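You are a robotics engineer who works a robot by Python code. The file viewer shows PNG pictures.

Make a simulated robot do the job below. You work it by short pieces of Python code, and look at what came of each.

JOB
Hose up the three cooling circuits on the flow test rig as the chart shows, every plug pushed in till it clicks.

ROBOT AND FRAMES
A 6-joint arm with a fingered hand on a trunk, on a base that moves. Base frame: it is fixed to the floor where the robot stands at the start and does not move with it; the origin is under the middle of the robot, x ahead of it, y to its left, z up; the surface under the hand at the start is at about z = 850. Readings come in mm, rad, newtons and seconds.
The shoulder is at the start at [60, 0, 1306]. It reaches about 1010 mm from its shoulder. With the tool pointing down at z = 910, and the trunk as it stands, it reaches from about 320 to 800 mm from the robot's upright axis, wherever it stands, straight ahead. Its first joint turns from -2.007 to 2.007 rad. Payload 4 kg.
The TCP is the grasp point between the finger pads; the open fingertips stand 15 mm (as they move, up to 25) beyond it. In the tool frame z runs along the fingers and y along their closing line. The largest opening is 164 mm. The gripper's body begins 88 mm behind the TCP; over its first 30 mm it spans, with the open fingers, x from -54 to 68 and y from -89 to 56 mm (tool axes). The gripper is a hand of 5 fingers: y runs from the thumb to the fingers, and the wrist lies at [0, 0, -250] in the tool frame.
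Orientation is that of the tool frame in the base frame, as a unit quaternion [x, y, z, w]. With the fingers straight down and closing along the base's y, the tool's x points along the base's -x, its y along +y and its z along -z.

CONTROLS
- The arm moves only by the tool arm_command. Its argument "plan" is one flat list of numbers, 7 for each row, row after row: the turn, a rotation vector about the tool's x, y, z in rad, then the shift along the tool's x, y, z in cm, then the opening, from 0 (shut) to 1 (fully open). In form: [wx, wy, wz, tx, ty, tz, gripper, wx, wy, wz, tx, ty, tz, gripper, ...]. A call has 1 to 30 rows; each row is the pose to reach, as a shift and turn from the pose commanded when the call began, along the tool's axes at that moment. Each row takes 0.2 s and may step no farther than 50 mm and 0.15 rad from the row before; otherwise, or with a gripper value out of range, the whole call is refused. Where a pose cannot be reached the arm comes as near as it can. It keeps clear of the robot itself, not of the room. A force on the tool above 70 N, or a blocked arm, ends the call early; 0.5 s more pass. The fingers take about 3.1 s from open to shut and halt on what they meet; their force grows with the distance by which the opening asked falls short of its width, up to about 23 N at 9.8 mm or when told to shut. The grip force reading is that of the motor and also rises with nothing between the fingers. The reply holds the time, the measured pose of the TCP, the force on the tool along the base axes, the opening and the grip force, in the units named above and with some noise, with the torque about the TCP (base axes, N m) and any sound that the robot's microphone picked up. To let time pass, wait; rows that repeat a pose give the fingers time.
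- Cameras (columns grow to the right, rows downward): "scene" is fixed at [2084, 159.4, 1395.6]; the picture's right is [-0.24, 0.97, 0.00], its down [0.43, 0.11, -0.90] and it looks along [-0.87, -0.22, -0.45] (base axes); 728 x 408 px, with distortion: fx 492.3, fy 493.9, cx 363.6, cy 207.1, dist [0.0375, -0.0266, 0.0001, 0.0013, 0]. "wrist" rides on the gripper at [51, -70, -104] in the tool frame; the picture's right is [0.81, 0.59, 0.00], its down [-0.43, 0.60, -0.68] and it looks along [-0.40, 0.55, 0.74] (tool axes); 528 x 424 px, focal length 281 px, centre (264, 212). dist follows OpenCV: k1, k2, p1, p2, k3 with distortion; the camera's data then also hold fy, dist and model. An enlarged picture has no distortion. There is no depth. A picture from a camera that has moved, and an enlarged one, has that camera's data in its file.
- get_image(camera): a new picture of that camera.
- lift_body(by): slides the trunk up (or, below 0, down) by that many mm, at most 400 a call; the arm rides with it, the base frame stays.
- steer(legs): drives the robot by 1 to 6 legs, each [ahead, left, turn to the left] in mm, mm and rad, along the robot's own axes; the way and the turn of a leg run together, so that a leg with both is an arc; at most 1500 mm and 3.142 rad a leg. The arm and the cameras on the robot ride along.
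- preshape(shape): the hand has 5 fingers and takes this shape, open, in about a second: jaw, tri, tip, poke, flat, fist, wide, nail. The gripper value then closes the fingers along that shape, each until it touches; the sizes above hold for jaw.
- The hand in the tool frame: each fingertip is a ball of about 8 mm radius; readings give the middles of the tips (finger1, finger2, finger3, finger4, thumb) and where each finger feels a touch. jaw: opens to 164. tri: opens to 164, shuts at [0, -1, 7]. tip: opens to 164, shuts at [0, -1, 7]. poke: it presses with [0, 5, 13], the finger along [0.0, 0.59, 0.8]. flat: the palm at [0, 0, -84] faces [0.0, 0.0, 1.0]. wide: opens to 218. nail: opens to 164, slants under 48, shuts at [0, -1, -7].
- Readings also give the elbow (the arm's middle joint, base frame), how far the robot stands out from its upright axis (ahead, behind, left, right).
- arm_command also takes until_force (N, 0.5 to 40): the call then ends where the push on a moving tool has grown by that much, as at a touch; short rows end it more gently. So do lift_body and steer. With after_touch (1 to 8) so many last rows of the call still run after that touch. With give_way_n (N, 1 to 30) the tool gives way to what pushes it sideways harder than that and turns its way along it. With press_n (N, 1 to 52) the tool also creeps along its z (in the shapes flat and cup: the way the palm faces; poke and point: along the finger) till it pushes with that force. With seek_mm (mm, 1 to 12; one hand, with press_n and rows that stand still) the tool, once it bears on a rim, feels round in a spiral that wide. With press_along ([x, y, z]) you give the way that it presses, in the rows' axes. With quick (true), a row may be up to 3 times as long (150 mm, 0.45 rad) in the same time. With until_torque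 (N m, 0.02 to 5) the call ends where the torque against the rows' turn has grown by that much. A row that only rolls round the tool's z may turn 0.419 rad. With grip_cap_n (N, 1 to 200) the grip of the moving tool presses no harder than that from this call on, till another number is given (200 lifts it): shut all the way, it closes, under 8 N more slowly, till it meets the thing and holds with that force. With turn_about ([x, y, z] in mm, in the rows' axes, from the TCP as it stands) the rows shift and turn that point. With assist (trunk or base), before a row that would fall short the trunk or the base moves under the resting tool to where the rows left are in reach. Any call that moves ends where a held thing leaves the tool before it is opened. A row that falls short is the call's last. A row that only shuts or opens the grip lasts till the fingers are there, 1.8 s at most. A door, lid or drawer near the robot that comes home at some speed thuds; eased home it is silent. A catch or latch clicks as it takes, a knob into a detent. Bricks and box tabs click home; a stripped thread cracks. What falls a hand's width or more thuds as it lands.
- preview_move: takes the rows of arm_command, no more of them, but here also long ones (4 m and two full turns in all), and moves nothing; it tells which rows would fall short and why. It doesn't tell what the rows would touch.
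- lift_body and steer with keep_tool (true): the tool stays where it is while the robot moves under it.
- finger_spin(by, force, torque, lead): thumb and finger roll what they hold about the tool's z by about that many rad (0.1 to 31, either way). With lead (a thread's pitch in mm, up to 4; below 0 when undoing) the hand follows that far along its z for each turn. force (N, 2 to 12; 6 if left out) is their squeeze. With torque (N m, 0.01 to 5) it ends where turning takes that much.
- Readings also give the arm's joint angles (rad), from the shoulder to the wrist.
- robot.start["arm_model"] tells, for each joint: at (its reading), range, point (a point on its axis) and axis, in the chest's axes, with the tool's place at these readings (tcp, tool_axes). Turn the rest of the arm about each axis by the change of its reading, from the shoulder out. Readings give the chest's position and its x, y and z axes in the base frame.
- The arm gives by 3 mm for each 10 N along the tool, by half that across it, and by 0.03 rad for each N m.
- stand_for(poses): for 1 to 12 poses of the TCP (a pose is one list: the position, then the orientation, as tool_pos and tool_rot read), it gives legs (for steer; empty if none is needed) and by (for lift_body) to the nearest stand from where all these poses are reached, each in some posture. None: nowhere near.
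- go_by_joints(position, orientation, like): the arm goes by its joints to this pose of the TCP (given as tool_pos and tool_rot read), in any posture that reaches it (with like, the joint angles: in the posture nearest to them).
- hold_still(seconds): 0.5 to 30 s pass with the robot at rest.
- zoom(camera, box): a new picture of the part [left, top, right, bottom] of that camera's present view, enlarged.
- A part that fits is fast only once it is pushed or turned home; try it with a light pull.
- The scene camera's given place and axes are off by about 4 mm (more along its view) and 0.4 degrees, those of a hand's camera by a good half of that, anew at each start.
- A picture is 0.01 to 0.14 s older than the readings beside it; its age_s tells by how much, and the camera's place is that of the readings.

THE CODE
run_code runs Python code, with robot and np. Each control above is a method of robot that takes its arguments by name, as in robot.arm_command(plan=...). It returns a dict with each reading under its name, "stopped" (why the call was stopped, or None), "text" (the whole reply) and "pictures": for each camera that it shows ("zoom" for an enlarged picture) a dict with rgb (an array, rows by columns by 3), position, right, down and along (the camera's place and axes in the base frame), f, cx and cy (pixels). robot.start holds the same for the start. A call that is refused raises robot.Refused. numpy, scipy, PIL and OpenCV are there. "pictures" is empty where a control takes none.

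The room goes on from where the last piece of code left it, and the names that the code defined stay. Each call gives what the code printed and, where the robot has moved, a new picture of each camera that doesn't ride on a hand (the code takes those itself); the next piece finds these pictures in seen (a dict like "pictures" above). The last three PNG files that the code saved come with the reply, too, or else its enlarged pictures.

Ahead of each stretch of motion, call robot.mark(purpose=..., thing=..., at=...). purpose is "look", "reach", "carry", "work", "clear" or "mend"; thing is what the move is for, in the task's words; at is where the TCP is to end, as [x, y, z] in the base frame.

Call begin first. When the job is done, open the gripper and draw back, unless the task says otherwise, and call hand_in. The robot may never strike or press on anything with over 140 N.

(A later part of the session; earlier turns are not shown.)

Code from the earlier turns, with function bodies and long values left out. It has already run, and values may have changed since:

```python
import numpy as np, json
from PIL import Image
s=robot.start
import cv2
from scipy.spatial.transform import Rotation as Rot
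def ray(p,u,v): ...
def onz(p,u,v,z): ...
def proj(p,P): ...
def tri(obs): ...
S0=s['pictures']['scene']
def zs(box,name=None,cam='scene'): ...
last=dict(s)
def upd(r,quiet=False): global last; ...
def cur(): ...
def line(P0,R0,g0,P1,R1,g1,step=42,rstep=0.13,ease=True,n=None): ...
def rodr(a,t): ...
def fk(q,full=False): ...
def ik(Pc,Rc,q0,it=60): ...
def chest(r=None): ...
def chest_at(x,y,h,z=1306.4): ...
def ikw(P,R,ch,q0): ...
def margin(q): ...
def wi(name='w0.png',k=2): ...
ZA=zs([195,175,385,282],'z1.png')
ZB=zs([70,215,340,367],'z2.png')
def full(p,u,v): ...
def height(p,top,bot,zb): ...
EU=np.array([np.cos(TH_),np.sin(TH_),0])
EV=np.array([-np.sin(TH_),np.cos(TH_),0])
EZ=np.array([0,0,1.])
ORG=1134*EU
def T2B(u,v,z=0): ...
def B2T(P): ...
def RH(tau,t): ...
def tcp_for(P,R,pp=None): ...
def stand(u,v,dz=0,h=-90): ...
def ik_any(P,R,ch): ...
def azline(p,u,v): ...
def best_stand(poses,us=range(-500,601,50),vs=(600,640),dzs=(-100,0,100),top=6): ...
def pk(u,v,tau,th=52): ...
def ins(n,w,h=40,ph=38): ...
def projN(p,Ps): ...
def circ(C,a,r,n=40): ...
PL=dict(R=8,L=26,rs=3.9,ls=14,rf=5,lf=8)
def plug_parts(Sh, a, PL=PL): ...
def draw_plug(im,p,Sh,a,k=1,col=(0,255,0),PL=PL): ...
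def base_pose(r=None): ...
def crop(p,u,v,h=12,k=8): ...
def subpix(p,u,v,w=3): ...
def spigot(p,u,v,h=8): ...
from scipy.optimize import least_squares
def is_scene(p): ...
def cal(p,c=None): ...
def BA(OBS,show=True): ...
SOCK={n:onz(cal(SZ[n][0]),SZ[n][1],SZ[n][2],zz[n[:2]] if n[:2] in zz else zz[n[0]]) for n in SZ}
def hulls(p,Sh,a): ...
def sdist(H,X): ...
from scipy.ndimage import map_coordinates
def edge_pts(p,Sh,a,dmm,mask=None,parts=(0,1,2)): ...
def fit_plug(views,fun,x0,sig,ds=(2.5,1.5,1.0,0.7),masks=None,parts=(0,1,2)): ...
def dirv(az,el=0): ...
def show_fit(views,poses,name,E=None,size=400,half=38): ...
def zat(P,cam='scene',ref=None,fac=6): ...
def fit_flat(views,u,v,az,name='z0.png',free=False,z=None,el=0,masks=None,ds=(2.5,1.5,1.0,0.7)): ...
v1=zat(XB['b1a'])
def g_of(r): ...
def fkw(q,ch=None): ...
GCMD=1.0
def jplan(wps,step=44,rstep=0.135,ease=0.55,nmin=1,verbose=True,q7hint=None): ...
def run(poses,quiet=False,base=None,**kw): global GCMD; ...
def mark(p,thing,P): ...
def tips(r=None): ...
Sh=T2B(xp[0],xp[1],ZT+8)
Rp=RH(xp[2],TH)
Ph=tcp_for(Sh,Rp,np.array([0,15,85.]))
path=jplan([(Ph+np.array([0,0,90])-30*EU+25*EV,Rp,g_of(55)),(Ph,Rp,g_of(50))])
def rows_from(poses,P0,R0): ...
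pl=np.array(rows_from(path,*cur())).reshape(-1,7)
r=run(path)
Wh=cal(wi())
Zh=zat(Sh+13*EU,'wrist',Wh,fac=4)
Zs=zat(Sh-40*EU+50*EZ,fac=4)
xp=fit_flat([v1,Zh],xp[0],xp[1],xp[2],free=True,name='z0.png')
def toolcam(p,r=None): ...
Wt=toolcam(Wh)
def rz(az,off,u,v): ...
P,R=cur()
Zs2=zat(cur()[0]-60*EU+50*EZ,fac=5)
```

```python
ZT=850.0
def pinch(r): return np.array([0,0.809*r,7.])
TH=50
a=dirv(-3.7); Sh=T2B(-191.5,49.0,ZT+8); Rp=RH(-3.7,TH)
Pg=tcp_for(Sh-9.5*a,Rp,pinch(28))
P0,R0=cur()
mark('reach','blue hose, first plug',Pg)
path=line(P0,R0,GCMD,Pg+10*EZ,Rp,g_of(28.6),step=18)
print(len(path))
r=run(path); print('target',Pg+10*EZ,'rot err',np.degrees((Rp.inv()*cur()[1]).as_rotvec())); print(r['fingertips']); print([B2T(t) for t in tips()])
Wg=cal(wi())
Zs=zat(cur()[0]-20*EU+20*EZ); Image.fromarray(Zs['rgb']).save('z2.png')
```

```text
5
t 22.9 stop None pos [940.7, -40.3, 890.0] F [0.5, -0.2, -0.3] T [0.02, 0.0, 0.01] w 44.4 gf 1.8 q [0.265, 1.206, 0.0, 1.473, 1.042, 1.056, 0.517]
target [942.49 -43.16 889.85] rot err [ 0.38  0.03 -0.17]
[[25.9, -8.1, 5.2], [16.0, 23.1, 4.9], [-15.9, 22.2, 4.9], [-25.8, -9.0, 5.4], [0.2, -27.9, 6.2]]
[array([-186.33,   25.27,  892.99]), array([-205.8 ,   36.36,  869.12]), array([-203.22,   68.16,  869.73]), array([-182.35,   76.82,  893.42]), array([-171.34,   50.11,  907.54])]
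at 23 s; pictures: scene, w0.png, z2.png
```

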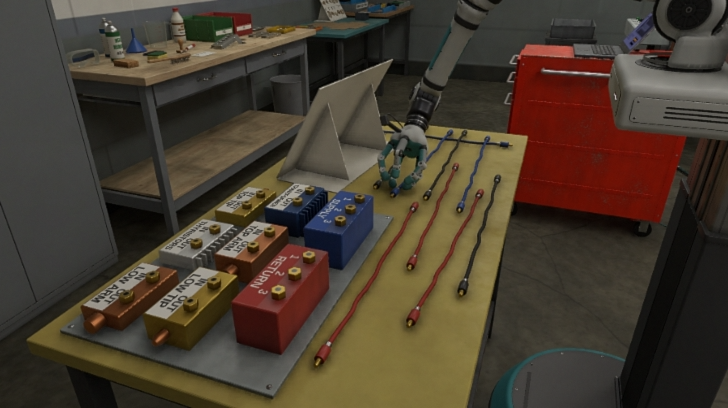

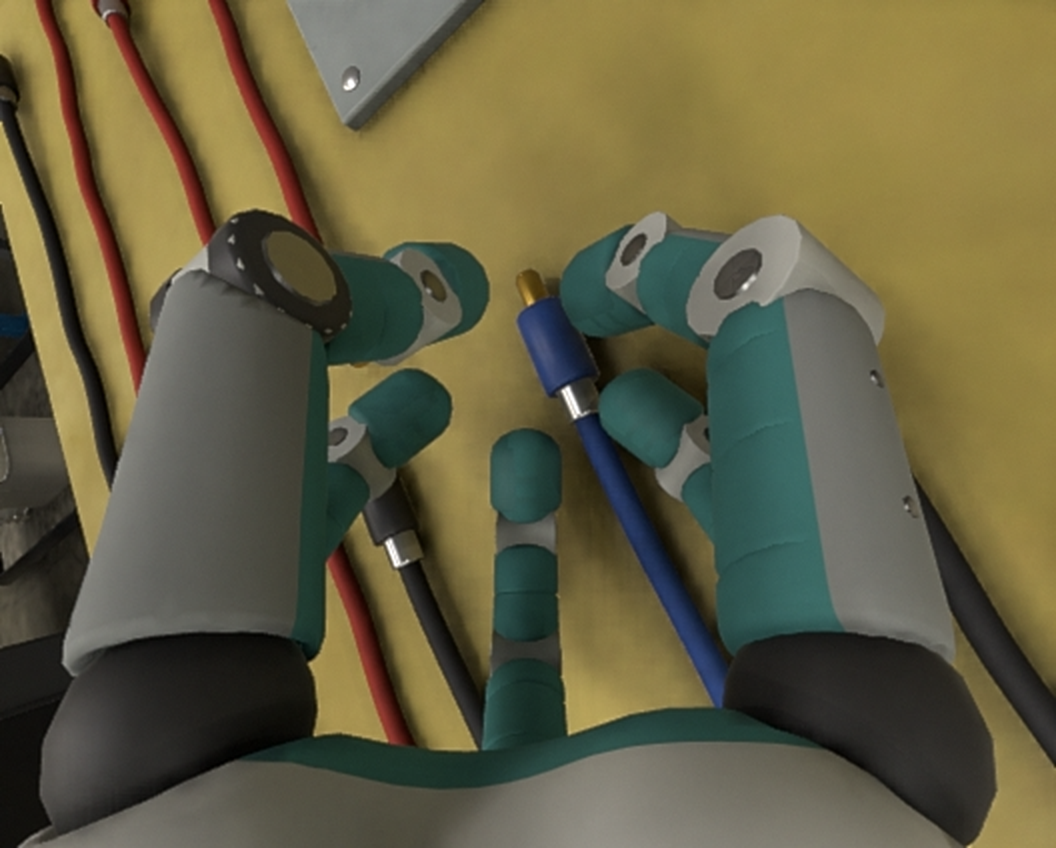

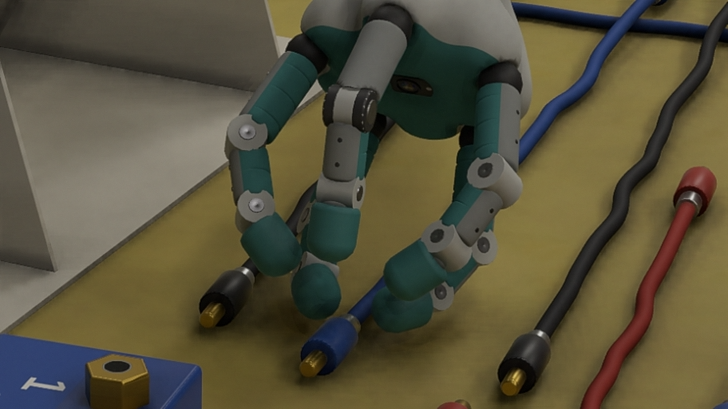

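```python
for i in range(4):
    r=robot.get_image(camera='wrist'); p=r['pictures']['wrist']
    print(r['time'],r['tool_pos'],r['tool_rot'],toolcam(p,r)['position'],r['chest position'],r['width'],r['fingertips'][1],r['fingertips'][4])
print(r['text'])
Wt=toolcam(cal(p),r)
print([proj(Wt,t)*2 for t in r['fingertips']])
P,R=np.array(r['tool_pos']),Rot.from_quat(r['tool_rot'])
for a_,b_ in [((739,274),(247,131)),((634,248),(256,205))]:
    X,e=tri([(Wg,a_[0]/2-.25,a_[1]/2-.25),(Zs,*b_)]); Xt=R.inv().apply(X-P); print(Xt,Xt@[.951,-.309,0],Xt@[.309,.951,0],e)
Zt=zs([205,100,345,270],'z1.png','wrist')
```

```text
Traceback (most recent call last):
  File "code25", line 4, in <module>
    print(r['time'],r['tool_pos'],r['tool_rot'],toolcam(p,r)['position'],r['chest position'],r['width'],r['fingertips'][1],r['fingertips'][4])
          ~^^^^^^^^
KeyError: 'time'
at 23 s; pictures: none, as the robot has not moved
```

```python
print(r.keys(), r.get('text'))
for i in range(4):
    p=robot.get_image(camera='wrist')['pictures']['wrist']
    print(p['position'],np.round(p['along'],4).tolist(),toolcam(p)['position'])
print('start',toolcam(s['pictures']['wrist'],s)['position'],[np.round(toolcam(s['pictures']['wrist'],s)[k],4).tolist() for k in('right','down','along')])
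print(last['text'])
Wt=toolcam(cal(p))
print([proj(Wt,t)*2 for t in last['fingertips']])
P,R=cur()
for a_,b_ in [((739,274),(247,131)),((634,248),(256,205))]:
    X,e=tri([(Wg,a_[0]/2-.25,a_[1]/2-.25),(Zs,*b_)]); Xt=R.inv().apply(X-P); print(Xt,Xt@[.951,-.309,0],Xt@[.309,.951,0],e)
Zt=zs([205,100,345,270],'z1.png','wrist')
```

```text
dict_keys(['stopped', 'text', 'taken', 'pictures']) taken
[ 898.1  -85.3 1009.1] [0.2794, 0.3548, -0.8922] [  51.55  -69.42 -102.71]
[ 898.1  -85.3 1009.1] [0.2794, 0.3548, -0.8922] [  51.55  -69.42 -102.71]
[ 898.1  -85.3 1009.1] [0.2794, 0.3548, -0.8922] [  51.55  -69.42 -102.71]
[ 898.1  -85.3 1009.1] [0.2794, 0.3548, -0.8922] [  51.55  -69.42 -102.71]
start [  51.95  -70.8  -102.9 ] [[0.8076, 0.5895, -0.0011], [-0.4344, 0.5938, -0.6773], [-0.3987, 0.5475, 0.7357]]
time: 22.9
tool_pos: [940.7, -40.3, 890.0]
tool_rot: [-0.587, 0.689, -0.325, 0.275]
force: [0.5, -0.2, -0.3]
torque: [0.02, 0.0, 0.01]
width: 44.4
gripper_force: 1.8
shape: jaw
fingertips: [[25.9, -8.1, 5.2], [16.0, 23.1, 4.9], [-15.9, 22.2, 4.9], [-25.8, -9.0, 5.4], [0.2, -27.9, 6.2]]
joint angles: [0.265, 1.206, 0.0, 1.473, 1.042, 1.056, 0.517]
elbow: [833.1, 190.8, 1397.4]
joints allow a turn about the tool's z of: [2.443, -3.491]
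trunk travel left (down, up): [-834.0, 156.0]
robot x, y, heading: [970.7, 571.8, -1.702]
stands out: [680.0, 322.0, 308.0, 320.0]
chest position: [971.4, 566.5, 1306.5]
chest axes: [[-0.1245, -0.9922, -0.0021], [0.9922, -0.1245, -0.0003], [0.0, -0.0021, 1.0]]
[array([592.75, 307.6 ]), array([623.58, 413.05]), array([522.59, 461.25]), array([419.94, 408.16]), array([446.84, 301.99])]
[ 53.66 -26.65 -39.88] 59.26120702306214 -8.759804543518317 [0.6082316458623361, 0.6082316458622912]
[ 40.83 -21.67  -8.45] 45.520303089378864 -7.989305381360503 [0.8575651374907782, 0.8575651374908062]
at 23 s; pictures: z1.png
```

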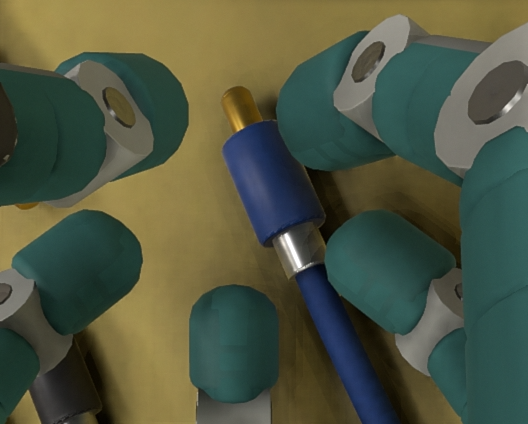

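```python
Mct=np.array([[0.8076,0.5895,-0.0011],[-0.4344,0.5938,-0.6773],[-0.3987,0.5475,0.7357]]).T
U,_,Vt=np.linalg.svd(Mct); Mct=U@Vt; Pct=np.array([51.7,-70.1,-102.9])
def pose_cam():
    p=robot.get_image(camera='wrist')['pictures']['wrist']
    M=np.c_[p['right'],p['down'],p['along']]; R=Rot.from_matrix(M@Mct.T); return p['position']-R.apply(Pct),R
def fresh():
    P,R=pose_cam(); last['tool_pos']=list(P); last['tool_rot']=list(R.as_quat()); return P,R
print(cur()[0],pose_cam()[0],np.degrees((cur()[1].inv()*pose_cam()[1]).as_rotvec()))
xq=fit_flat([cal(Zt)],-191.5,49,-3.7,name='z0.png',z=858)
TH=42
a=dirv(-3.7); Sh=T2B(-191.5,49.0,858); Rp=RH(-3.7,TH)
PIN=np.array([0,22.6,5.])
Pg=tcp_for(Sh-9.5*a,Rp,PIN)
P0,R0=fresh()
path=line(P0,R0,GCMD,Pg+5*EZ,Rp,GCMD,n=3)
r=run(path); print([B2T(t) for t in tips()[1:3]])
P0,R0=fresh(); print([B2T(t) for t in tips()[1:3]])
mid=tips()[1:3].mean(0); d=(Sh-9.5*a)-mid; print('d',d)
path=[(P0+np.r_[d[:2]*min(1,i/2),-1.5*i],R0,GCMD) for i in range(1,7)]
r=run(path,until_force=3); print(r['text']); fresh(); print([B2T(t) for t in tips()[1:3]])
Zt=zs([205,100,345,270],'z1.png','wrist')
Zs=zat(cur()[0]-20*EU+10*EZ); Image.fromarray(Zs['rgb']).save('z2.png')
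```

```text
[940.7 -40.3 890. ] [940.61 -40.31 889.33] [ 0.14 -0.01 -0.16]
plug shoulder u,v,az,z,el [-189.87   48.48   -4.04  858.     -0.01] res 0.14 [125]
t 23.8 stop None pos [948.6, -43.8, 883.4] F [0.0, 0.4, -1.5] T [0.01, -0.01, 0.02] w 42.2 gf 0.1 q [0.206, 1.148, 0.0, 1.529, 0.993, 0.902, 0.595]
[array([-199.88,   33.14,  862.75]), array([-198.13,   66.  ,  864.  ])]
[array([-201.65,   33.26,  861.78]), array([-199.97,   66.12,  863.  ])]
d [-0.18 -0.06 -4.39]
t 25.5 stop stopped in row 6: the force on the tool changed by as much as was asked; the commanded pose now lies on the row's line, as far along as the tool got pos [946.9, -43.8, 878.5] F [-0.4, -0.4, 1.3] T [0.0, 0.04, 0.01] w 41.8 gf 0.0 q [0.208, 1.161, 0.0, 1.52, 0.993, 0.901, 0.593]
time: 25.5
tool_pos: [946.9, -43.8, 878.5]
tool_rot: [-0.603, 0.714, -0.271, 0.23]
force: [-0.4, -0.4, 1.3]
torque: [0.0, 0.04, 0.01]
width: 41.8
gripper_force: 0.0
shape: jaw
fingertips: [[27.5, -8.7, 6.2], [15.6, 22.5, 6.4], [-17.5, 21.9, 6.2], [-27.5, -8.7, 6.9], [0.1, -29.1, 5.7]]
touch: [-, [15.7, 29.7, 11.2], [-15.7, 30.8, 12.2], -, -]
joint angles: [0.208, 1.161, 0.0, 1.52, 0.993, 0.901, 0.593]
elbow: [854.1, 188.9, 1413.0]
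joints allow a turn about the tool's z of: [2.269, -3.491]
trunk travel left (down, up): [-834.0, 156.0]
robot x, y, heading: [970.7, 571.8, -1.702]
stands out: [684.0, 322.0, 308.0, 320.0]
chest position: [971.3, 566.5, 1305.6]
chest axes: [[-0.1245, -0.9922, -0.0019], [0.9922, -0.1245, -0.0004], [0.0002, -0.002, 1.0]]
stopped in row 6: the force on the tool changed by as much as was asked; the commanded pose now lies on the row's line, as far along as the tool got
[array([-201.64,   34.26,  857.53]), array([-198.98,   67.25,  858.11])]
at 26 s; pictures: scene, z0.png, z1.png, z2.png
```

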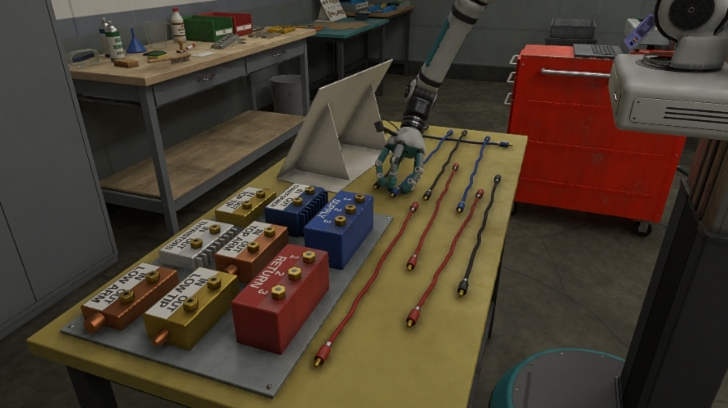

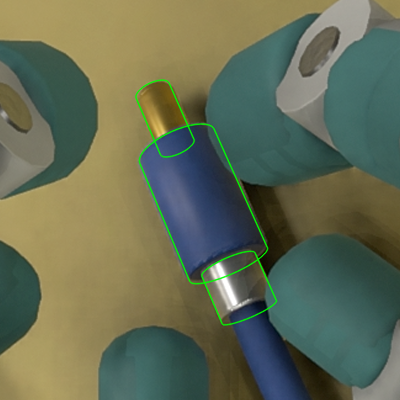

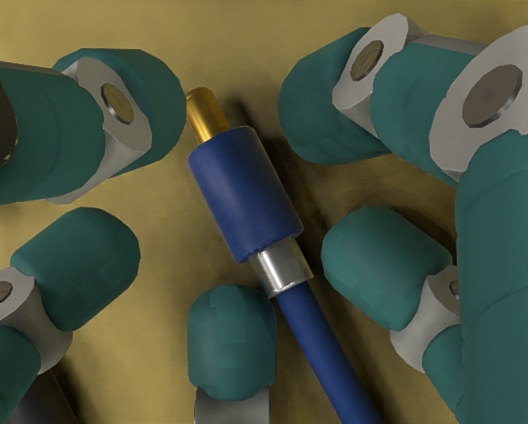

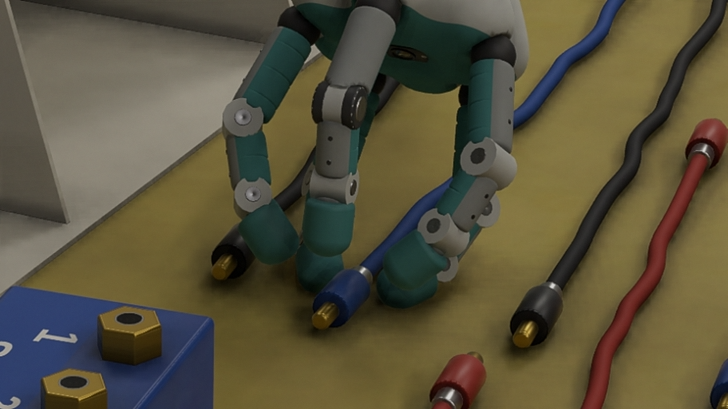

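```python
P0,R0=cur()
path=[(P0-0.8*EZ,R0,0.215),(P0-1.6*EZ,R0,0.18),(P0-2*EZ,R0,0.14),(P0-2*EZ,R0,0.0),(P0-2*EZ,R0,0.0)]
r=run(path); print(r['fingertips'],r.get('touch')); fresh(); print([B2T(t) for t in tips()[1:3]])
Zt=zs([205,100,345,270],'z1.png','wrist')
Zs=zat(cur()[0]-20*EU+10*EZ); Image.fromarray(Zs['rgb']).save('z2.png')
```

```text
t 28.9 stop None pos [948.3, -42.6, 875.2] F [-0.4, 0.0, 4.1] T [-0.01, -0.03, -0.02] w 0.1 gf 4.9 q [0.206, 1.168, 0.0, 1.515, 0.997, 0.901, 0.59]
[[10.4, -1.2, 6.6], [11.3, 13.4, 5.8], [-8.6, 11.7, 8.5], [-8.0, -0.2, 10.4], [0.1, -6.8, 8.7]] None
[array([-194.69,   38.52,  861.77]), array([-190.26,   58.16,  860.92])]
at 29 s; pictures: scene, z1.png, z2.png
```

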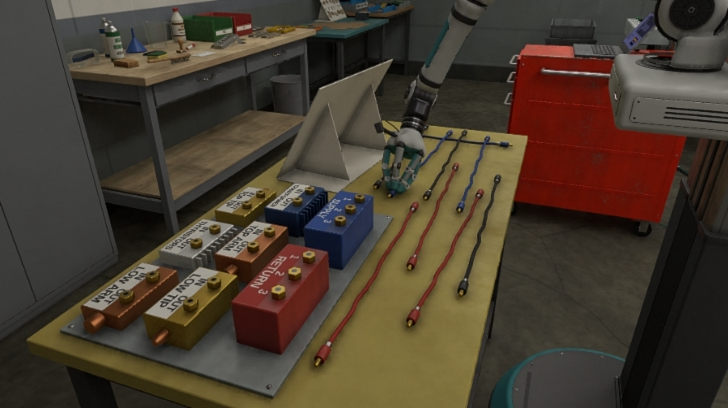

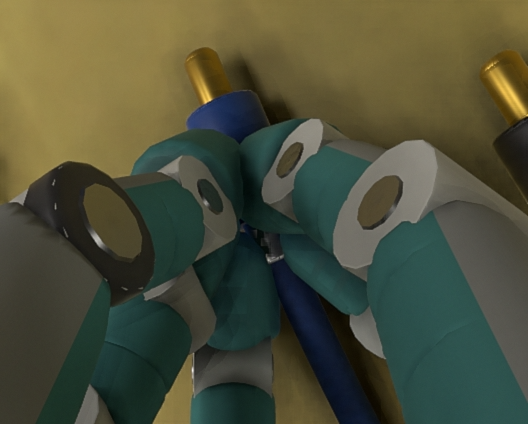

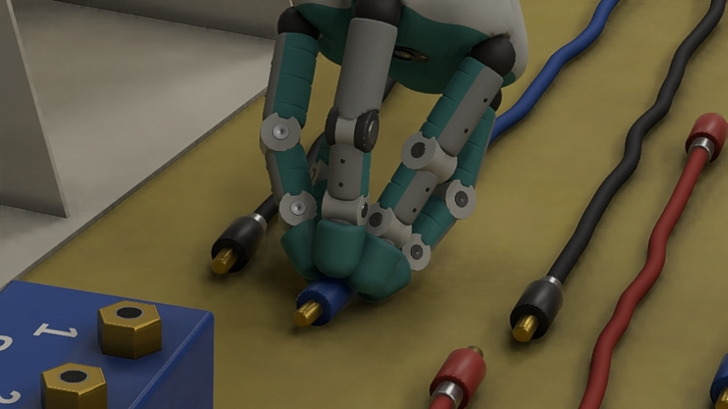

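```python
print(r['text']); print(r.keys())
def fmask(p):
    im=p['rgb'].astype(float); R_,G_,B_=im[...,0],im[...,1],im[...,2]
    m=(G_>R_*1.35+3)&(B_>R_*1.2)&(G_>B_*0.85)
    return cv2.dilate(m.astype(np.uint8),np.ones((7,7),np.uint8))>0
Ztc=cal(Zt)
xq=fit_flat([Zs,Ztc],-183,48,-3.7,name='z0.png',free=True,masks=[fmask(Zs),fmask(Ztc)],ds=(4,2.5,1.5,1))
P,R=cur(); print('shoulder in tool',R.inv().apply(T2B(xq[0],xq[1],xq[3])-P),R.inv().apply(dirv(xq[2],xq[4])))
```

```text
time: 28.9
tool_pos: [948.3, -42.6, 875.2]
tool_rot: [-0.603, 0.714, -0.273, 0.23]
force: [-0.4, 0.0, 4.1]
mean force: [-0.41, -0.05, 2.9]
torque: [-0.01, -0.03, -0.02]
width: 0.1
gripper_force: 4.9
shape: jaw
fingertips: [[10.4, -1.2, 6.6], [11.3, 13.4, 5.8], [-8.6, 11.7, 8.5], [-8.0, -0.2, 10.4], [0.1, -6.8, 8.7]]
joint angles: [0.206, 1.168, 0.0, 1.515, 0.997, 0.901, 0.59]
elbow: [853.8, 189.4, 1408.9]
joints allow a turn about the tool's z of: [2.269, -3.491]
trunk travel left (down, up): [-834.0, 156.0]
robot x, y, heading: [970.7, 571.8, -1.702]
stands out: [683.0, 322.0, 308.0, 320.0]
chest position: [971.4, 566.7, 1305.6]
chest axes: [[-0.1245, -0.9922, -0.0018], [0.9922, -0.1245, -0.0004], [0.0002, -0.0018, 1.0]]
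dict_keys(['stopped', 'text', 'time', 'tool_pos', 'tool_rot', 'force', 'mean force', 'torque', 'width', 'gripper_force', 'shape', 'fingertips', 'joint angles', 'elbow', "joints allow a turn about the tool's z of", 'trunk travel left (down, up)', 'robot x, y, heading', 'stands out', 'chest position', 'chest axes', 'pictures'])
plug shoulder u,v,az,z,el [-183.32   47.26   -5.47  857.69    8.95] res 0.17 [46, 42]
shoulder in tool [ 1.8   8.14 16.02] [ 0.03 -0.84  0.54]
at 29 s; pictures: z0.png
```

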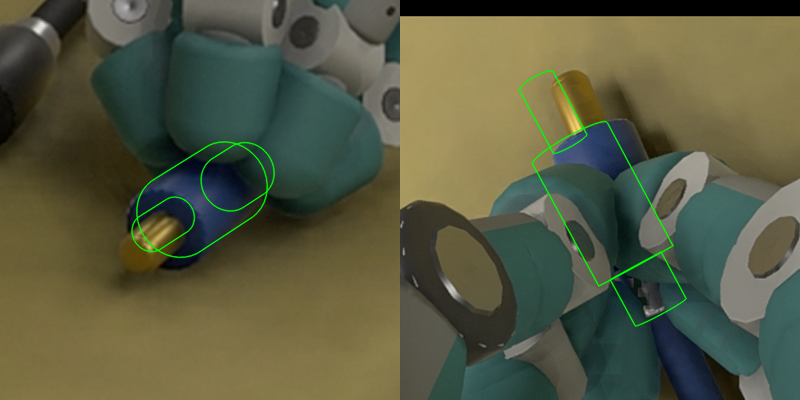

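```python
X,e=tri([(Zs,302,320),(Ztc,201,58)]); print(B2T(X),e)
xq=fit_flat([Zs,Ztc],B2T(X)[0]-38.5,B2T(X)[1]+3,-5,name=None,masks=[fmask(Zs),fmask(Ztc)],ds=(1.5,1,0.7))
P0,R0=cur(); print('shoulder in tool',R0.inv().apply(T2B(xq[0],xq[1],xq[3])-P0))
mark('carry','blue hose, first plug',P0+25*EZ)
r=run([(P0+h*EZ,R0,0) for h in (4,12,20,25)]); print(r['fingertips'],r.get('touch')); fresh()
Zt=zs([205,100,345,270],'z1.png','wrist')
Zs=zat(cur()[0]-20*EU+0*EZ); Image.fromarray(Zs['rgb']).save('z2.png')
```

```text
[-146.74   40.66  857.25] [0.602032840848839, 0.6020328408488046]
plug shoulder u,v,az,z,el [-184.73   44.75   -6.71  857.99   -0.03] res 0.16 [69, 75]
shoulder in tool [ 4.4   8.85 14.97]
t 30.3 stop None pos [948.9, -43.5, 901.5] F [-0.5, 0.1, -0.9] T [-0.01, 0.01, -0.03] w 0.1 gf 4.9 q [0.206, 1.103, 0.0, 1.564, 0.986, 0.908, 0.607]
[[9.2, -0.6, 7.1], [12.0, 12.4, 6.1], [-7.3, 10.1, 8.2], [-6.6, -0.1, 10.2], [-0.1, -6.7, 8.1]] None
at 30 s; pictures: scene, z1.png, z2.png
```

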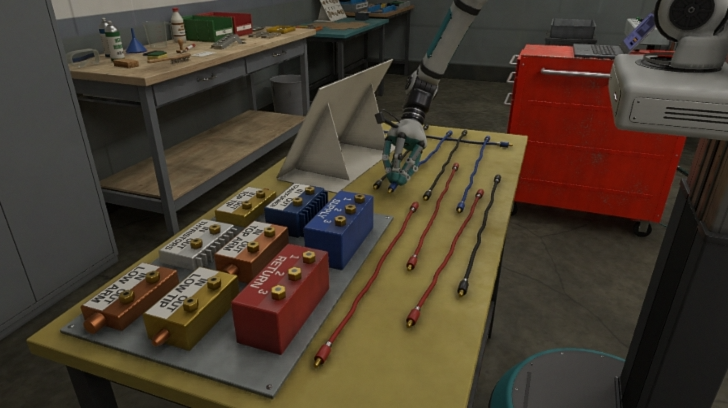

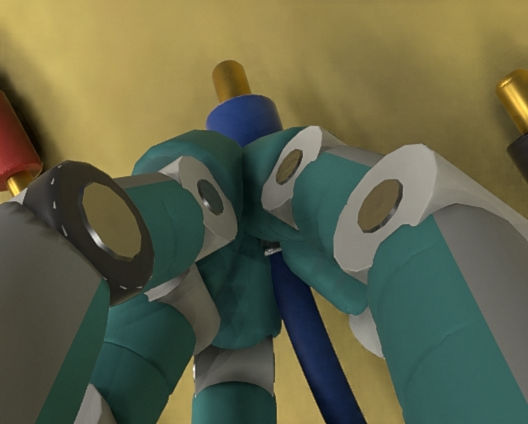

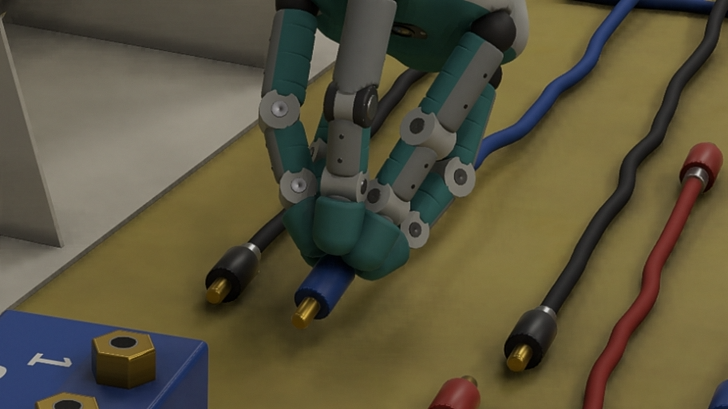

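```python
Ztc=cal(Zt)
X,e=tri([(Zs,302,321),(Ztc,228,70)]); X2,e2=tri([(Zs,313,302),(Ztc,240,122)]); print(B2T(X),e,B2T(X2),e2)
def fit_tip(views,Tp,a0,name='z0.png',masks=None,ds=(2,1.5,1,0.7),sa=8,sp=3,parts=(0,1,2)):
    a0=a0/np.linalg.norm(a0); e1=np.cross(a0,[0.3,0.5,0.8]); e1/=np.linalg.norm(e1); e2=np.cross(a0,e1); Lt=PL['L']+PL['ls']
    def fun(x,i):
        a=a0+np.radians(x[3])*e1+np.radians(x[4])*e2; a/=np.linalg.norm(a); return Tp+x[:3]-a*Lt,a
    masks=masks or [fmask(p) for p in views]
    x,e,E=fit_plug(views,fun,np.zeros(5),np.array([sp,sp,sp,sa,sa],float),masks=masks,ds=ds,parts=parts)
    Sh,a=fun(x,0)
    if name: show_fit(views,[(Sh,a)]*len(views),name)
    P,R=cur(); at=R.inv().apply(a)
    print('tip',B2T(Sh+a*Lt),'axis(uvz)',np.array([a@EU,a@EV,a[2]]),'res',round(e,2),[len(k[0]) for k in E],'| tool: shoulder',R.inv().apply(Sh-P),'axis',at,'phi',round(np.degrees(np.arctan2(-at[1],at[2])),1))
    return Sh+a*Lt,a
Tp,ax=fit_tip([Zs,Ztc],X,dirv(-7,-20),ds=(2.5,2,1.5,1,0.7),parts=(1,2))
```

```text
[-146.92   42.29  870.53] [1.0692931061065536, 1.0692931061065647] [-159.54   44.14  874.12] [0.00287858531888313, 0.002878585318826477]
tip [-146.22   41.68  870.4 ] axis(uvz) [ 0.95 -0.15 -0.26] res 0.14 [88, 59] | tool: shoulder [ 3.42 10.6  17.24] axis [ 0.08 -0.54  0.84] phi 33.0
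at 30 s; pictures: z0.png
```

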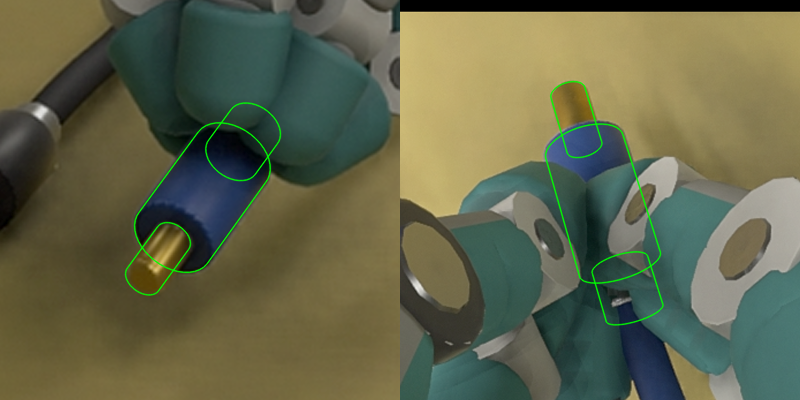

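```python
def inhand(Tp,a):
    P,R=cur(); return R.inv().apply(Tp-P),R.inv().apply(a)
Tt,At=inhand(Tp,ax); print(Tt,At)
mark('carry','blue hose, first plug',SOCK['TAi']+70*EZ)
R1=RH(15,-5); P1=T2B(-90,35,1010)
path=jplan([(cur()[0]+50*EZ+15*EU,RH(0,30),0),(P1,R1,0)],step=35,rstep=0.11)
r=run(path); print(r['fingertips'],r.get('touch')); fresh()
def look(Tt,At,**kw):
    global Zs,Ztc
    P,R=fresh(); X=P+R.apply(Tt); a=R.apply(At)
    Wr=robot.get_image(camera='wrist')['pictures']['wrist']
    Ztc=zat(X-a*10,'wrist',Wr,fac=3); Zs=zat(X-a*20)
    Image.fromarray(np.hstack([Zs['rgb'][:408,110:620],Ztc['rgb'][:408]])).save('z1.png')
    return X,a
X,a=look(Tt,At)
Tp,ax=fit_tip([Zs,Ztc],X,a,ds=(4,3,2,1.5,1,0.7),parts=(1,2))
```

```text
[  6.6  -10.59  49.83] [ 0.08 -0.54  0.84]
rows 11 joint margins [1.66 1.1  0.91 1.9  0.52 1.33] q end [-0.3   0.78  0.    1.61 -0.13  0.75  1.67]
t 32.9 stop None pos [1044.6, -69.8, 1008.2] F [0.4, 0.3, -0.2] T [-0.02, -0.04, 0.01] w 0.1 gf 4.9 q [-0.298, 0.791, 0.0, 1.599, -0.126, 0.759, 1.672]
[[9.2, -0.6, 7.1], [12.0, 12.4, 6.1], [-7.3, 10.1, 8.2], [-6.6, -0.1, 10.2], [-0.1, -6.7, 8.1]] None
tip [-80.58  28.78 956.35] axis(uvz) [ 0.48  0.04 -0.88] res 0.19 [100, 43] | tool: shoulder [ 1.68  9.95 18.31] axis [ 0.09 -0.54  0.83] phi 33.2
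at 34 s; pictures: scene, z1.png, z0.png
```

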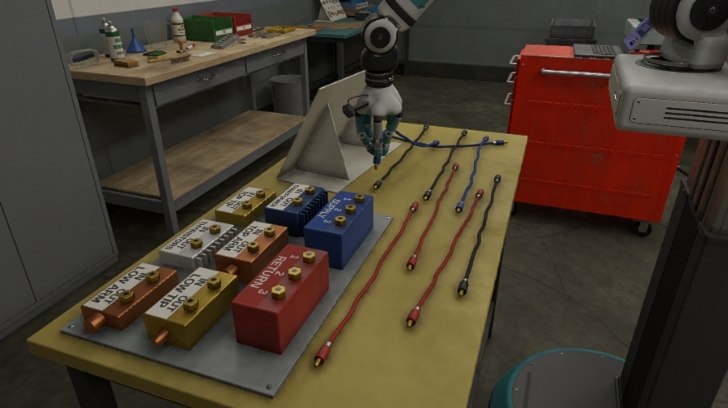

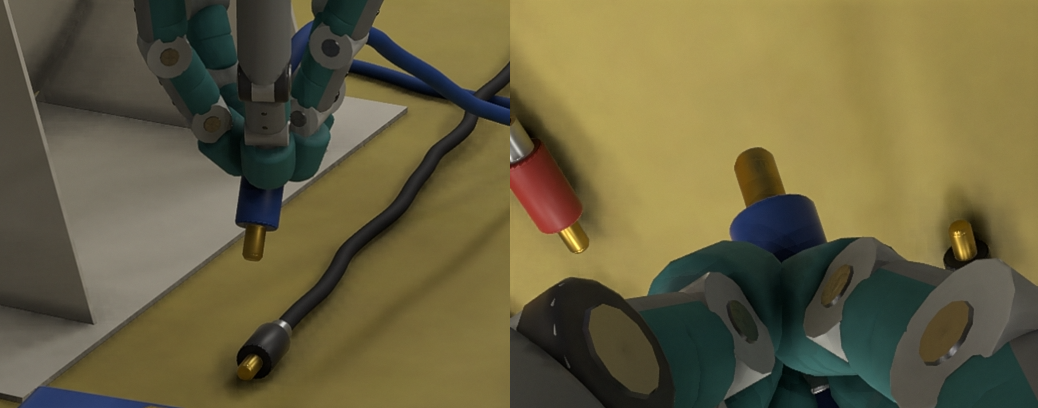

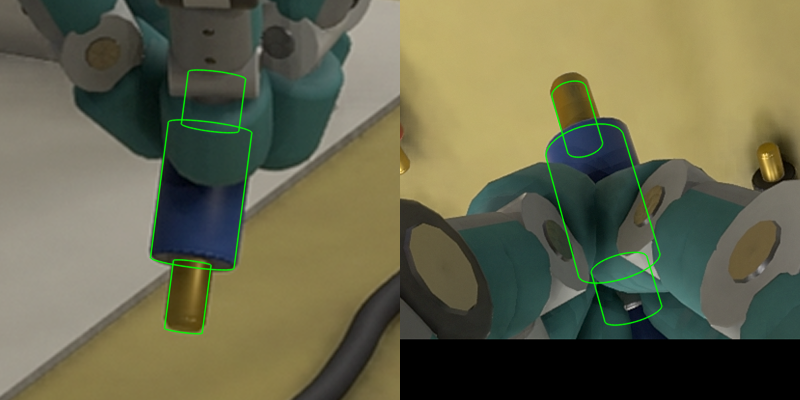

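```python
for n,(p,z,cs) in dict(S=(ZA,935.6,[(555,60),(684,80),(561,227),(416,200)]),R=(ZB,935.6,[(586,78),(694,99),(560,264),(433,234)]),TR=(ZA,916,[(382,31),(494,50),(389,148),(264,123)]),TA=(ZA,906,[(228,177),(355,200),(215,334),(73,300)]),LT=(ZB,906,[(348,139),(450,162),(307,297),(195,264)]),LA=(ZB,886,[(195,127),(286,148),(130,274),(30,243)])).items():
    print(n,[B2T(onz(cal(p),*c,z))[:2].round().tolist() for c in cs])
print('plate',[B2T(onz(cal(S0),*c,855))[:2].round().tolist() for c in [(61,329),(272,396),(392,217)]])
def Rins(At,w):
    a=At/np.linalg.norm(At); h=np.array([0,0,-1.]); h=h-(h@a)*a; h/=np.linalg.norm(h)
    H=dirv(w); Mt=np.c_[a,h,np.cross(a,h)]; Mw=np.c_[-EZ,H,np.cross(-EZ,H)]
    return Rot.from_matrix(Mw@Mt.T)
def hand_spheres(r=10):
    S=[]
    k=np.clip((r-10)/39,0,1); pip=np.array([51,-36])*(1-k)+np.array([70,-44])*k; dip=np.array([31,-4])*(1-k)+np.array([62,-11])*k
    for az in (-18,54,126,198,270):
        e=np.array([np.cos(np.radians(az)),np.sin(np.radians(az)),0]); pts=[np.array([42,-85]),pip,dip,np.array([r,7])]
        for i,(n_,rad) in enumerate([(5,11),(4,10),(3,9)]):
            for t in np.arange(1,n_+1)/n_:
                p=pts[i]*(1-t)+pts[i+1]*t; S.append([*(e*p[0]+[0,0,p[1]]),rad])
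        S.append([*(e*42+[0,0,-98]),16]); S.append([*(e*33+[0,0,-115]),20])
    S+=[[0,0,-125,42],[0,0,-165,40],[0,0,-205,42],[0,0,-250,50],[55,-75,-112,22],[40,-55,-120,10]]
    return np.array(S,float)
BOX={}
Zo=zs([330,95,530,207],'z1.png')
```

```text
S [[14.0, -21.0], [14.0, 57.0], [189.0, 55.0], [190.0, -23.0]]
R [[254.0, -22.0], [253.0, 55.0], [429.0, 55.0], [431.0, -23.0]]
TR [[-26.0, -153.0], [-24.0, -77.0], [112.0, -78.0], [109.0, -157.0]]
TA [[155.0, -153.0], [154.0, -77.0], [291.0, -78.0], [289.0, -158.0]]
LT [[333.0, -156.0], [333.0, -79.0], [470.0, -81.0], [469.0, -159.0]]
LA [[334.0, -284.0], [333.0, -209.0], [471.0, -209.0], [469.0, -287.0]]
plate [[497.0, -308.0], [501.0, 78.0], [-54.0, 80.0]]
at 34 s; pictures: z1.png
```

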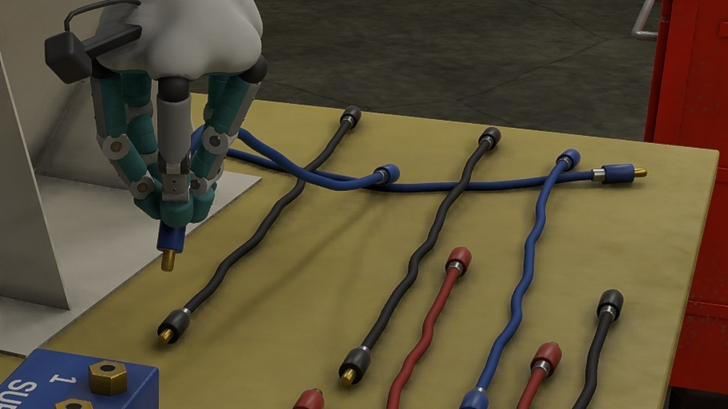

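```python
BOX=dict(S=(12,190,-23,57,935.6),R=(252,431,-23,57,935.6),TR=(-27,112,-158,-65,916),TA=(153,292,-158,-77,906),LT=(333,471,-159,-79,906),TT=(-27,112,-288,-208,886),TH=(153,292,-288,-196,886),LA=(333,471,-288,-208,886),plate=(-55,501,-310,80,855),table=(-800,530,-347,337,850))
DONE=[]
def B2Tn(X): d=np.array(X)-ORG; return np.c_[d@EU,d@EV,d[:,2]]
CH=[T2B(-578,-230,851),T2B(-160,-281,851),T2B(-140,-135,1114),T2B(-559,-84,1114)]
CHP=np.array([CH[0]*(1-a)*(1-b)+CH[1]*a*(1-b)+CH[2]*a*b+CH[3]*(1-a)*b for a in np.linspace(0,1,30) for b in np.linspace(0,1,22)]+[T2B(u0-0.12*(230+v)*0,v,z) for u0,v0 in((-470,-50),(-225,-80)) for v in np.linspace(v0-170,v0,12) for z in np.linspace(851,1060,14) if (z-851)<(v0-v)*3.0 and (z-851)<(v-(v0-190))*1.8])
def clear(P,R,r=10,skip=None):
    S=hand_spheres(r); Xb=P+R.apply(S[:,:3]); X=B2Tn(Xb); out={}
    for n,(u0,u1,v0,v1,z) in BOX.items():
        d=np.c_[np.maximum(np.maximum(u0-X[:,0],X[:,0]-u1),0),np.maximum(np.maximum(v0-X[:,1],X[:,1]-v1),0),np.maximum(X[:,2]-z,0)]
        out[n]=(np.linalg.norm(d,axis=1)-S[:,3]).min()
    for n,C in SOCK.items():
        if n==skip: continue
        top,rad=(C[2]+36,8) if n in DONE else (C[2],11)
        dh=np.maximum(np.linalg.norm(Xb[:,:2]-C[:2],axis=1)-rad,0); out[n+'*']=(np.hypot(dh,np.maximum(Xb[:,2]-top,0))-S[:,3]).min()
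    out['chart']=(np.linalg.norm(Xb[:,None]-CHP[None],axis=2)-S[:,3:4]).min()
    k=min(out,key=out.get); return round(float(out[k])),k
Tt=np.array([6.0,-10.8,50.2]); At=np.array([0.085,-0.54,0.835])
def survey(n,ws=range(-30,211,15),ch=None):
    for w in ws:
        R=Rins(At,w); P=SOCK[n]-13*EZ-R.apply(Tt); q,m=ik_any(P,R,ch or chest())
        print(n,w,clear(P,R,skip=n),'margin',round(m,2))
survey('TAi',range(15,136,15))
```

```text
TAi 15 (18, 'TAo*') margin -9
TAi 30 (21, 'R') margin -9
TAi 45 (15, 'R') margin -9
TAi 60 (20, 'S') margin 0.34
TAi 75 (8, 'S') margin 0.67
TAi 90 (7, 'S') margin 0.9
TAi 105 (9, 'S') margin 1.09
TAi 120 (13, 'S') margin 1.15
TAi 135 (22, 'S') margin 1.1
at 34 s; pictures: none, as the robot has not moved
```

```python
def check(path,r=10,skip=None,tip=None):
    cl=[clear(P,R,8+82*g if g>0.03 else 10,skip) for P,R,g in path]; print('min clearance',min(cl),'at row',cl.index(min(cl))+1,'of',len(path))
n='TAi'; Ri=Rins(At,65); Pi=SOCK[n]+12*EZ-Ri.apply(Tt)
Rm=Rins(At,50)
path=jplan([(T2B(110,-45,1060),Rm,0),(Pi+35*EZ,Ri,0),(Pi,Ri,0)],step=38,rstep=0.11)
check(path); print(np.array([B2T(P+R.apply(Tt)) for P,R,g in path]))
mark('carry','blue hose, first plug to TOP ARM IN',Pi)
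r=run(path)
X,a=look(Tt,At)
Tp,ax=fit_tip([Zs,Ztc],X,a,ds=(4,3,2,1.5,1,0.7),parts=(1,2))
print(B2T(SOCK[n]))
```

```text
rows 15 joint margins [1.22 1.11 0.64 2.17 0.42 1.34] q end [-0.73  1.37  0.    0.67 -0.66  0.95  1.34]
min clearance (33, 'S') at row 15 of 15
[[ -77.89   27.08  958.19]
 [ -69.01   24.05  961.98]
 [ -56.59   18.71  967.44]
 [ -43.08   11.86  973.42]
 [ -27.92    3.5   979.96]
 [ -10.45   -6.33  987.07]
 [  10.22  -17.64  994.66]
 [  35.6   -30.67 1002.47]
 [  67.77  -45.84 1009.37]
 [ 102.59  -61.71 1011.59]
 [ 137.9   -77.24 1007.36]
 [ 170.14  -89.94  995.41]
 [ 190.54  -97.97  966.7 ]
 [ 191.39  -98.62  939.16]
 [ 190.82  -98.12  930.  ]]
t 37.7 stop None pos [1312.6, -209.9, 982.0] F [0.0, 0.4, -1.0] T [0.02, -0.01, 0.04] w 0.1 gf 5.0 q [-0.733, 1.349, 0.0, 0.705, -0.67, 0.937, 1.349]
tip [194.06 -94.53 935.73] axis(uvz) [ 0.02 -0.01 -1.  ] res 0.26 [76, 60] | tool: shoulder [ 6.34  7.3  14.05] axis [ 0.11 -0.54  0.83] phi 33.0
[190.82 -98.12 918.  ]
at 38 s; pictures: scene, z1.png, z0.png
```

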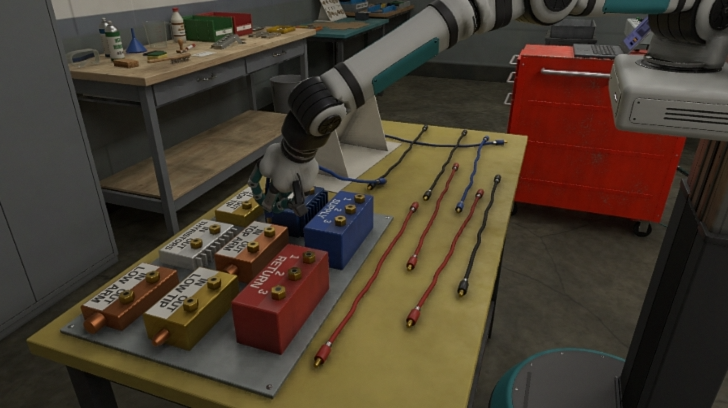

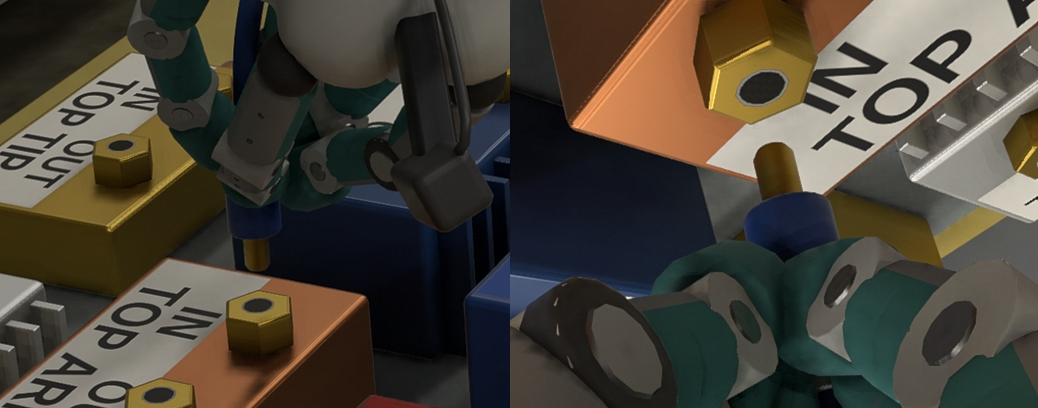

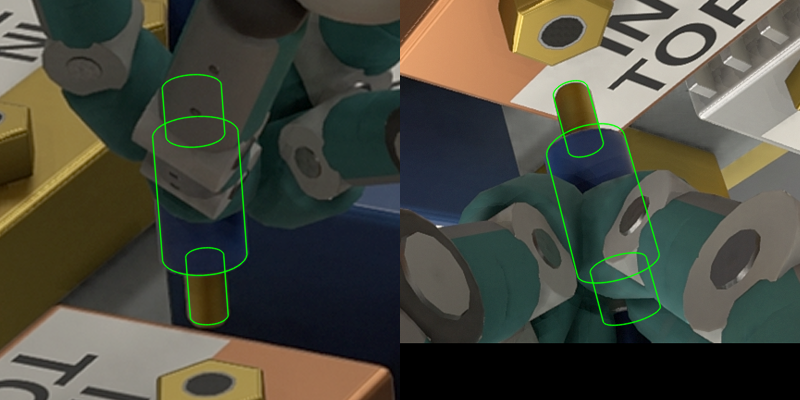

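```python
def hole_px(p,C,r0=4.4,search=5.0):
    """pixel of the hole's centre: chroma template search then radial edge fit"""
    im=p['rgb'].astype(np.float32); sc=p['f']/((C-p['position'])@p['along'])
    ch=cv2.GaussianBlur((im[...,0]+im[...,1]-2*im[...,2])/(im.sum(2)+25),(0,0),0.8)
    c0=proj(p,C); ring=lambda r:projN(p,circ(C,EZ,r,36))-c0
    inn=np.r_[ring(1.5),ring(3.6)]; outr=np.r_[ring(6.6),ring(8.0)]
    g=np.arange(-search*sc,search*sc+.1,max(0.5,sc/4)); GX,GY=np.meshgrid(g,g); D=np.c_[GX.ravel(),GY.ravel()]+c0
    smp=lambda Q:map_coordinates(ch,[Q[...,1],Q[...,0]],order=1,mode='nearest')
    sco=np.clip(smp(D[:,None]+outr[None]),0,0.6).mean(1)-np.abs(smp(D[:,None]+inn[None])).mean(1); c=D[sco.argmax()]
    un=ring(1.0); rs=np.arange(3.5,7.5,0.05)
    for it in range(3):
        V=smp(c+un[:,None]*rs[None,:,None]); G=np.gradient(V,axis=1); j=G.argmax(1); rr=rs[j]; w=G.max(1); w=np.clip(w/np.median(w),0,1)
        pts=c+un*rr[:,None]
        f=lambda x:((pts-x[:2]-un*x[2])*nrm).sum(1)/sc*w
        tg=np.roll(un,-1,0)-np.roll(un,1,0); nrm=np.c_[tg[:,1],-tg[:,0]]; nrm/=np.linalg.norm(nrm,axis=1)[:,None]
        x=least_squares(f,[*c,5.3],loss='soft_l1',f_scale=0.1).x; c=x[:2]
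    return c,x[2],float(sco.max())
hs=[hole_px(p,SOCK[n]) for p in (Zs,Ztc)]; print(hs,[proj(p,SOCK[n]) for p in (Zs,Ztc)])
Hc,e=tri([(Zs,*hs[0][0]),(Ztc,*hs[1][0])]); print('hole',B2T(Hc),e,'wrist only',B2T(onz(Ztc,*hs[1][0],917.5)))
print('tip-hole',B2T(Tp)-B2T(Hc))
P,R=cur(); print('predicted tip',B2T(P+R.apply(Tt)),'px',proj(Ztc,P+R.apply(Tt)),proj(Zs,P+R.apply(Tt)),'fit px',proj(Ztc,Tp),proj(Zs,Tp))
print(last['chest position'],last['chest axes'])
```

```text
[(array([367.31, 304.86]), np.float64(5.140697563642514), 0.3707020878791809), (array([251.86,  87.35]), np.float64(5.312186574365146), 0.4250301122665405)] [array([367.31, 305.38]), array([241.35,  91.08])]
hole [195.81 -95.15 921.71] [0.30907332777291735, 0.30907332777294677] wrist only [192.18 -99.97 917.5 ]
tip-hole [-1.75  0.62 14.03]
predicted tip [188.24 -97.44 934.76] px [251.22 168.56] [368.94 256.82] fit px [260.8  151.83] [367.58 263.79]
[973.9, 566.2, 1306.9] [[-0.1245, -0.9922, -0.0019], [0.9922, -0.1245, -0.0028], [0.0025, -0.0022, 1.0]]
at 38 s; pictures: none, as the robot has not moved
```

```python
def meas(n,Tp0,a0,name='z0.png',ds=(2.5,1.5,1,0.7)):
    global Zs,Ztc,Tp,ax,Hc
    fresh(); Wr=robot.get_image(camera='wrist')['pictures']['wrist']
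    Ztc=zat(Tp0,'wrist',Wr,fac=3.5); Zs=zat(Tp0-a0*10)
    Tp,ax=fit_tip([Zs,Ztc],Tp0,a0,ds=ds,parts=(1,2),name=name,sa=3)
def relmove(d,n=None,step=6,g=None,**kw):
    P0,R0=cur(); n=n or max(1,int(np.ceil(np.linalg.norm(d)/step)))
    return run([(P0+np.array(d)*i/n,R0,GCMD if g is None else g) for i in range(1,n+1)],**kw)
d=Hc+2.5*EZ-Tp; Pb=cur()[0]; mark('carry','blue hose, first plug to TOP ARM IN',Pb+d)
relmove(d,3); fresh(); print('asked',d,'got',cur()[0]-Pb)
meas(n,Tp+cur()[0]-Pb,ax)
print('tip-hole',B2T(Tp)-B2T(Hc)); print([hole_px(p,Hc) for p in (Zs,Ztc)],[proj(p,Hc) for p in (Zs,Ztc)])
```

```text
t 38.7 stop None pos [1314.2, -210.4, 969.1] F [0.2, 0.3, -0.3] T [0.01, -0.03, -0.03] w 0.1 gf 4.6 q [-0.733, 1.384, 0.0, 0.668, -0.668, 0.941, 1.347]
asked [  1.68  -0.79 -11.53] got [  0.6   -1.87 -14.26]
tip [198.41 -93.08 922.36] axis(uvz) [ 0.21  0.12 -0.97] res 0.22 [87, 73] | tool: shoulder [ 3.24  9.39 16.04] axis [ 0.25 -0.67  0.7 ] phi 43.6
tip-hole [2.6  2.06 0.66]
[(array([367.61, 233.62]), np.float64(4.884420790160663), 0.19116279482841492), (array([279.65, 181.5 ]), np.float64(5.297061306757474), 0.18850356340408325)] [array([366.73, 231.99]), array([264.29, 207.84])]
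at 39 s; pictures: scene, z0.png
```

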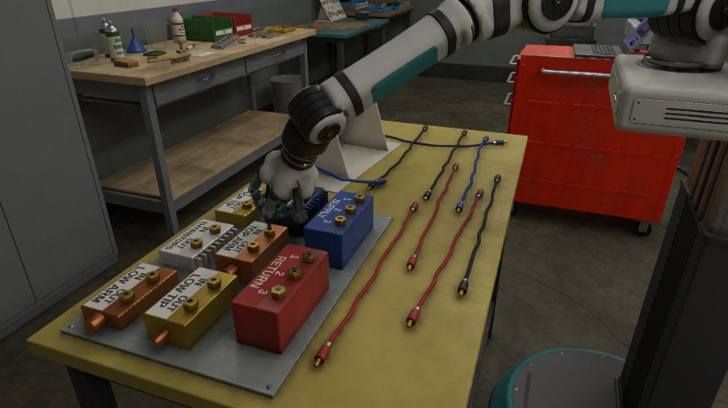

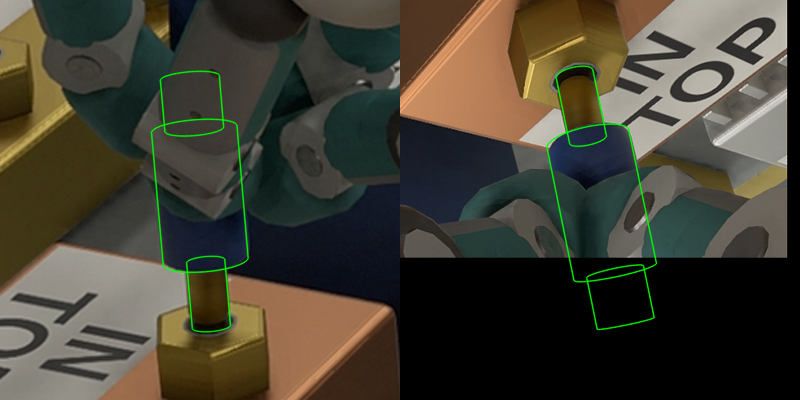

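```python
import time
def pair(X,name='z1.png',half=16,size=480):
    global Zs,Ztc
    Wr=robot.get_image(camera='wrist')['pictures']['wrist']
    Ztc=zat(X,'wrist',Wr,fac=4); Zs=zat(X); tl=[]
    for p in (Zs,Ztc):
        c=proj(p,X); sc=p['f']/((X-p['position'])@p['along']); h=half*sc; k=size/(2*h)
        im=cv2.warpAffine(p['rgb'],np.array([[k,0,(h-c[0])*k],[0,k,(h-c[1])*k]]),(size,size),flags=cv2.INTER_CUBIC)
        tl.append((255*(im/255.)**0.7).astype(np.uint8))
    Image.fromarray(np.hstack(tl)).save(name)
print(cur()[0],pose_cam()[0])
pair(Hc+5*EZ)
```

```text
[1312.68 -210.33  968.8 ] [1312.68 -210.33  968.8 ]
at 39 s; pictures: z1.png
```

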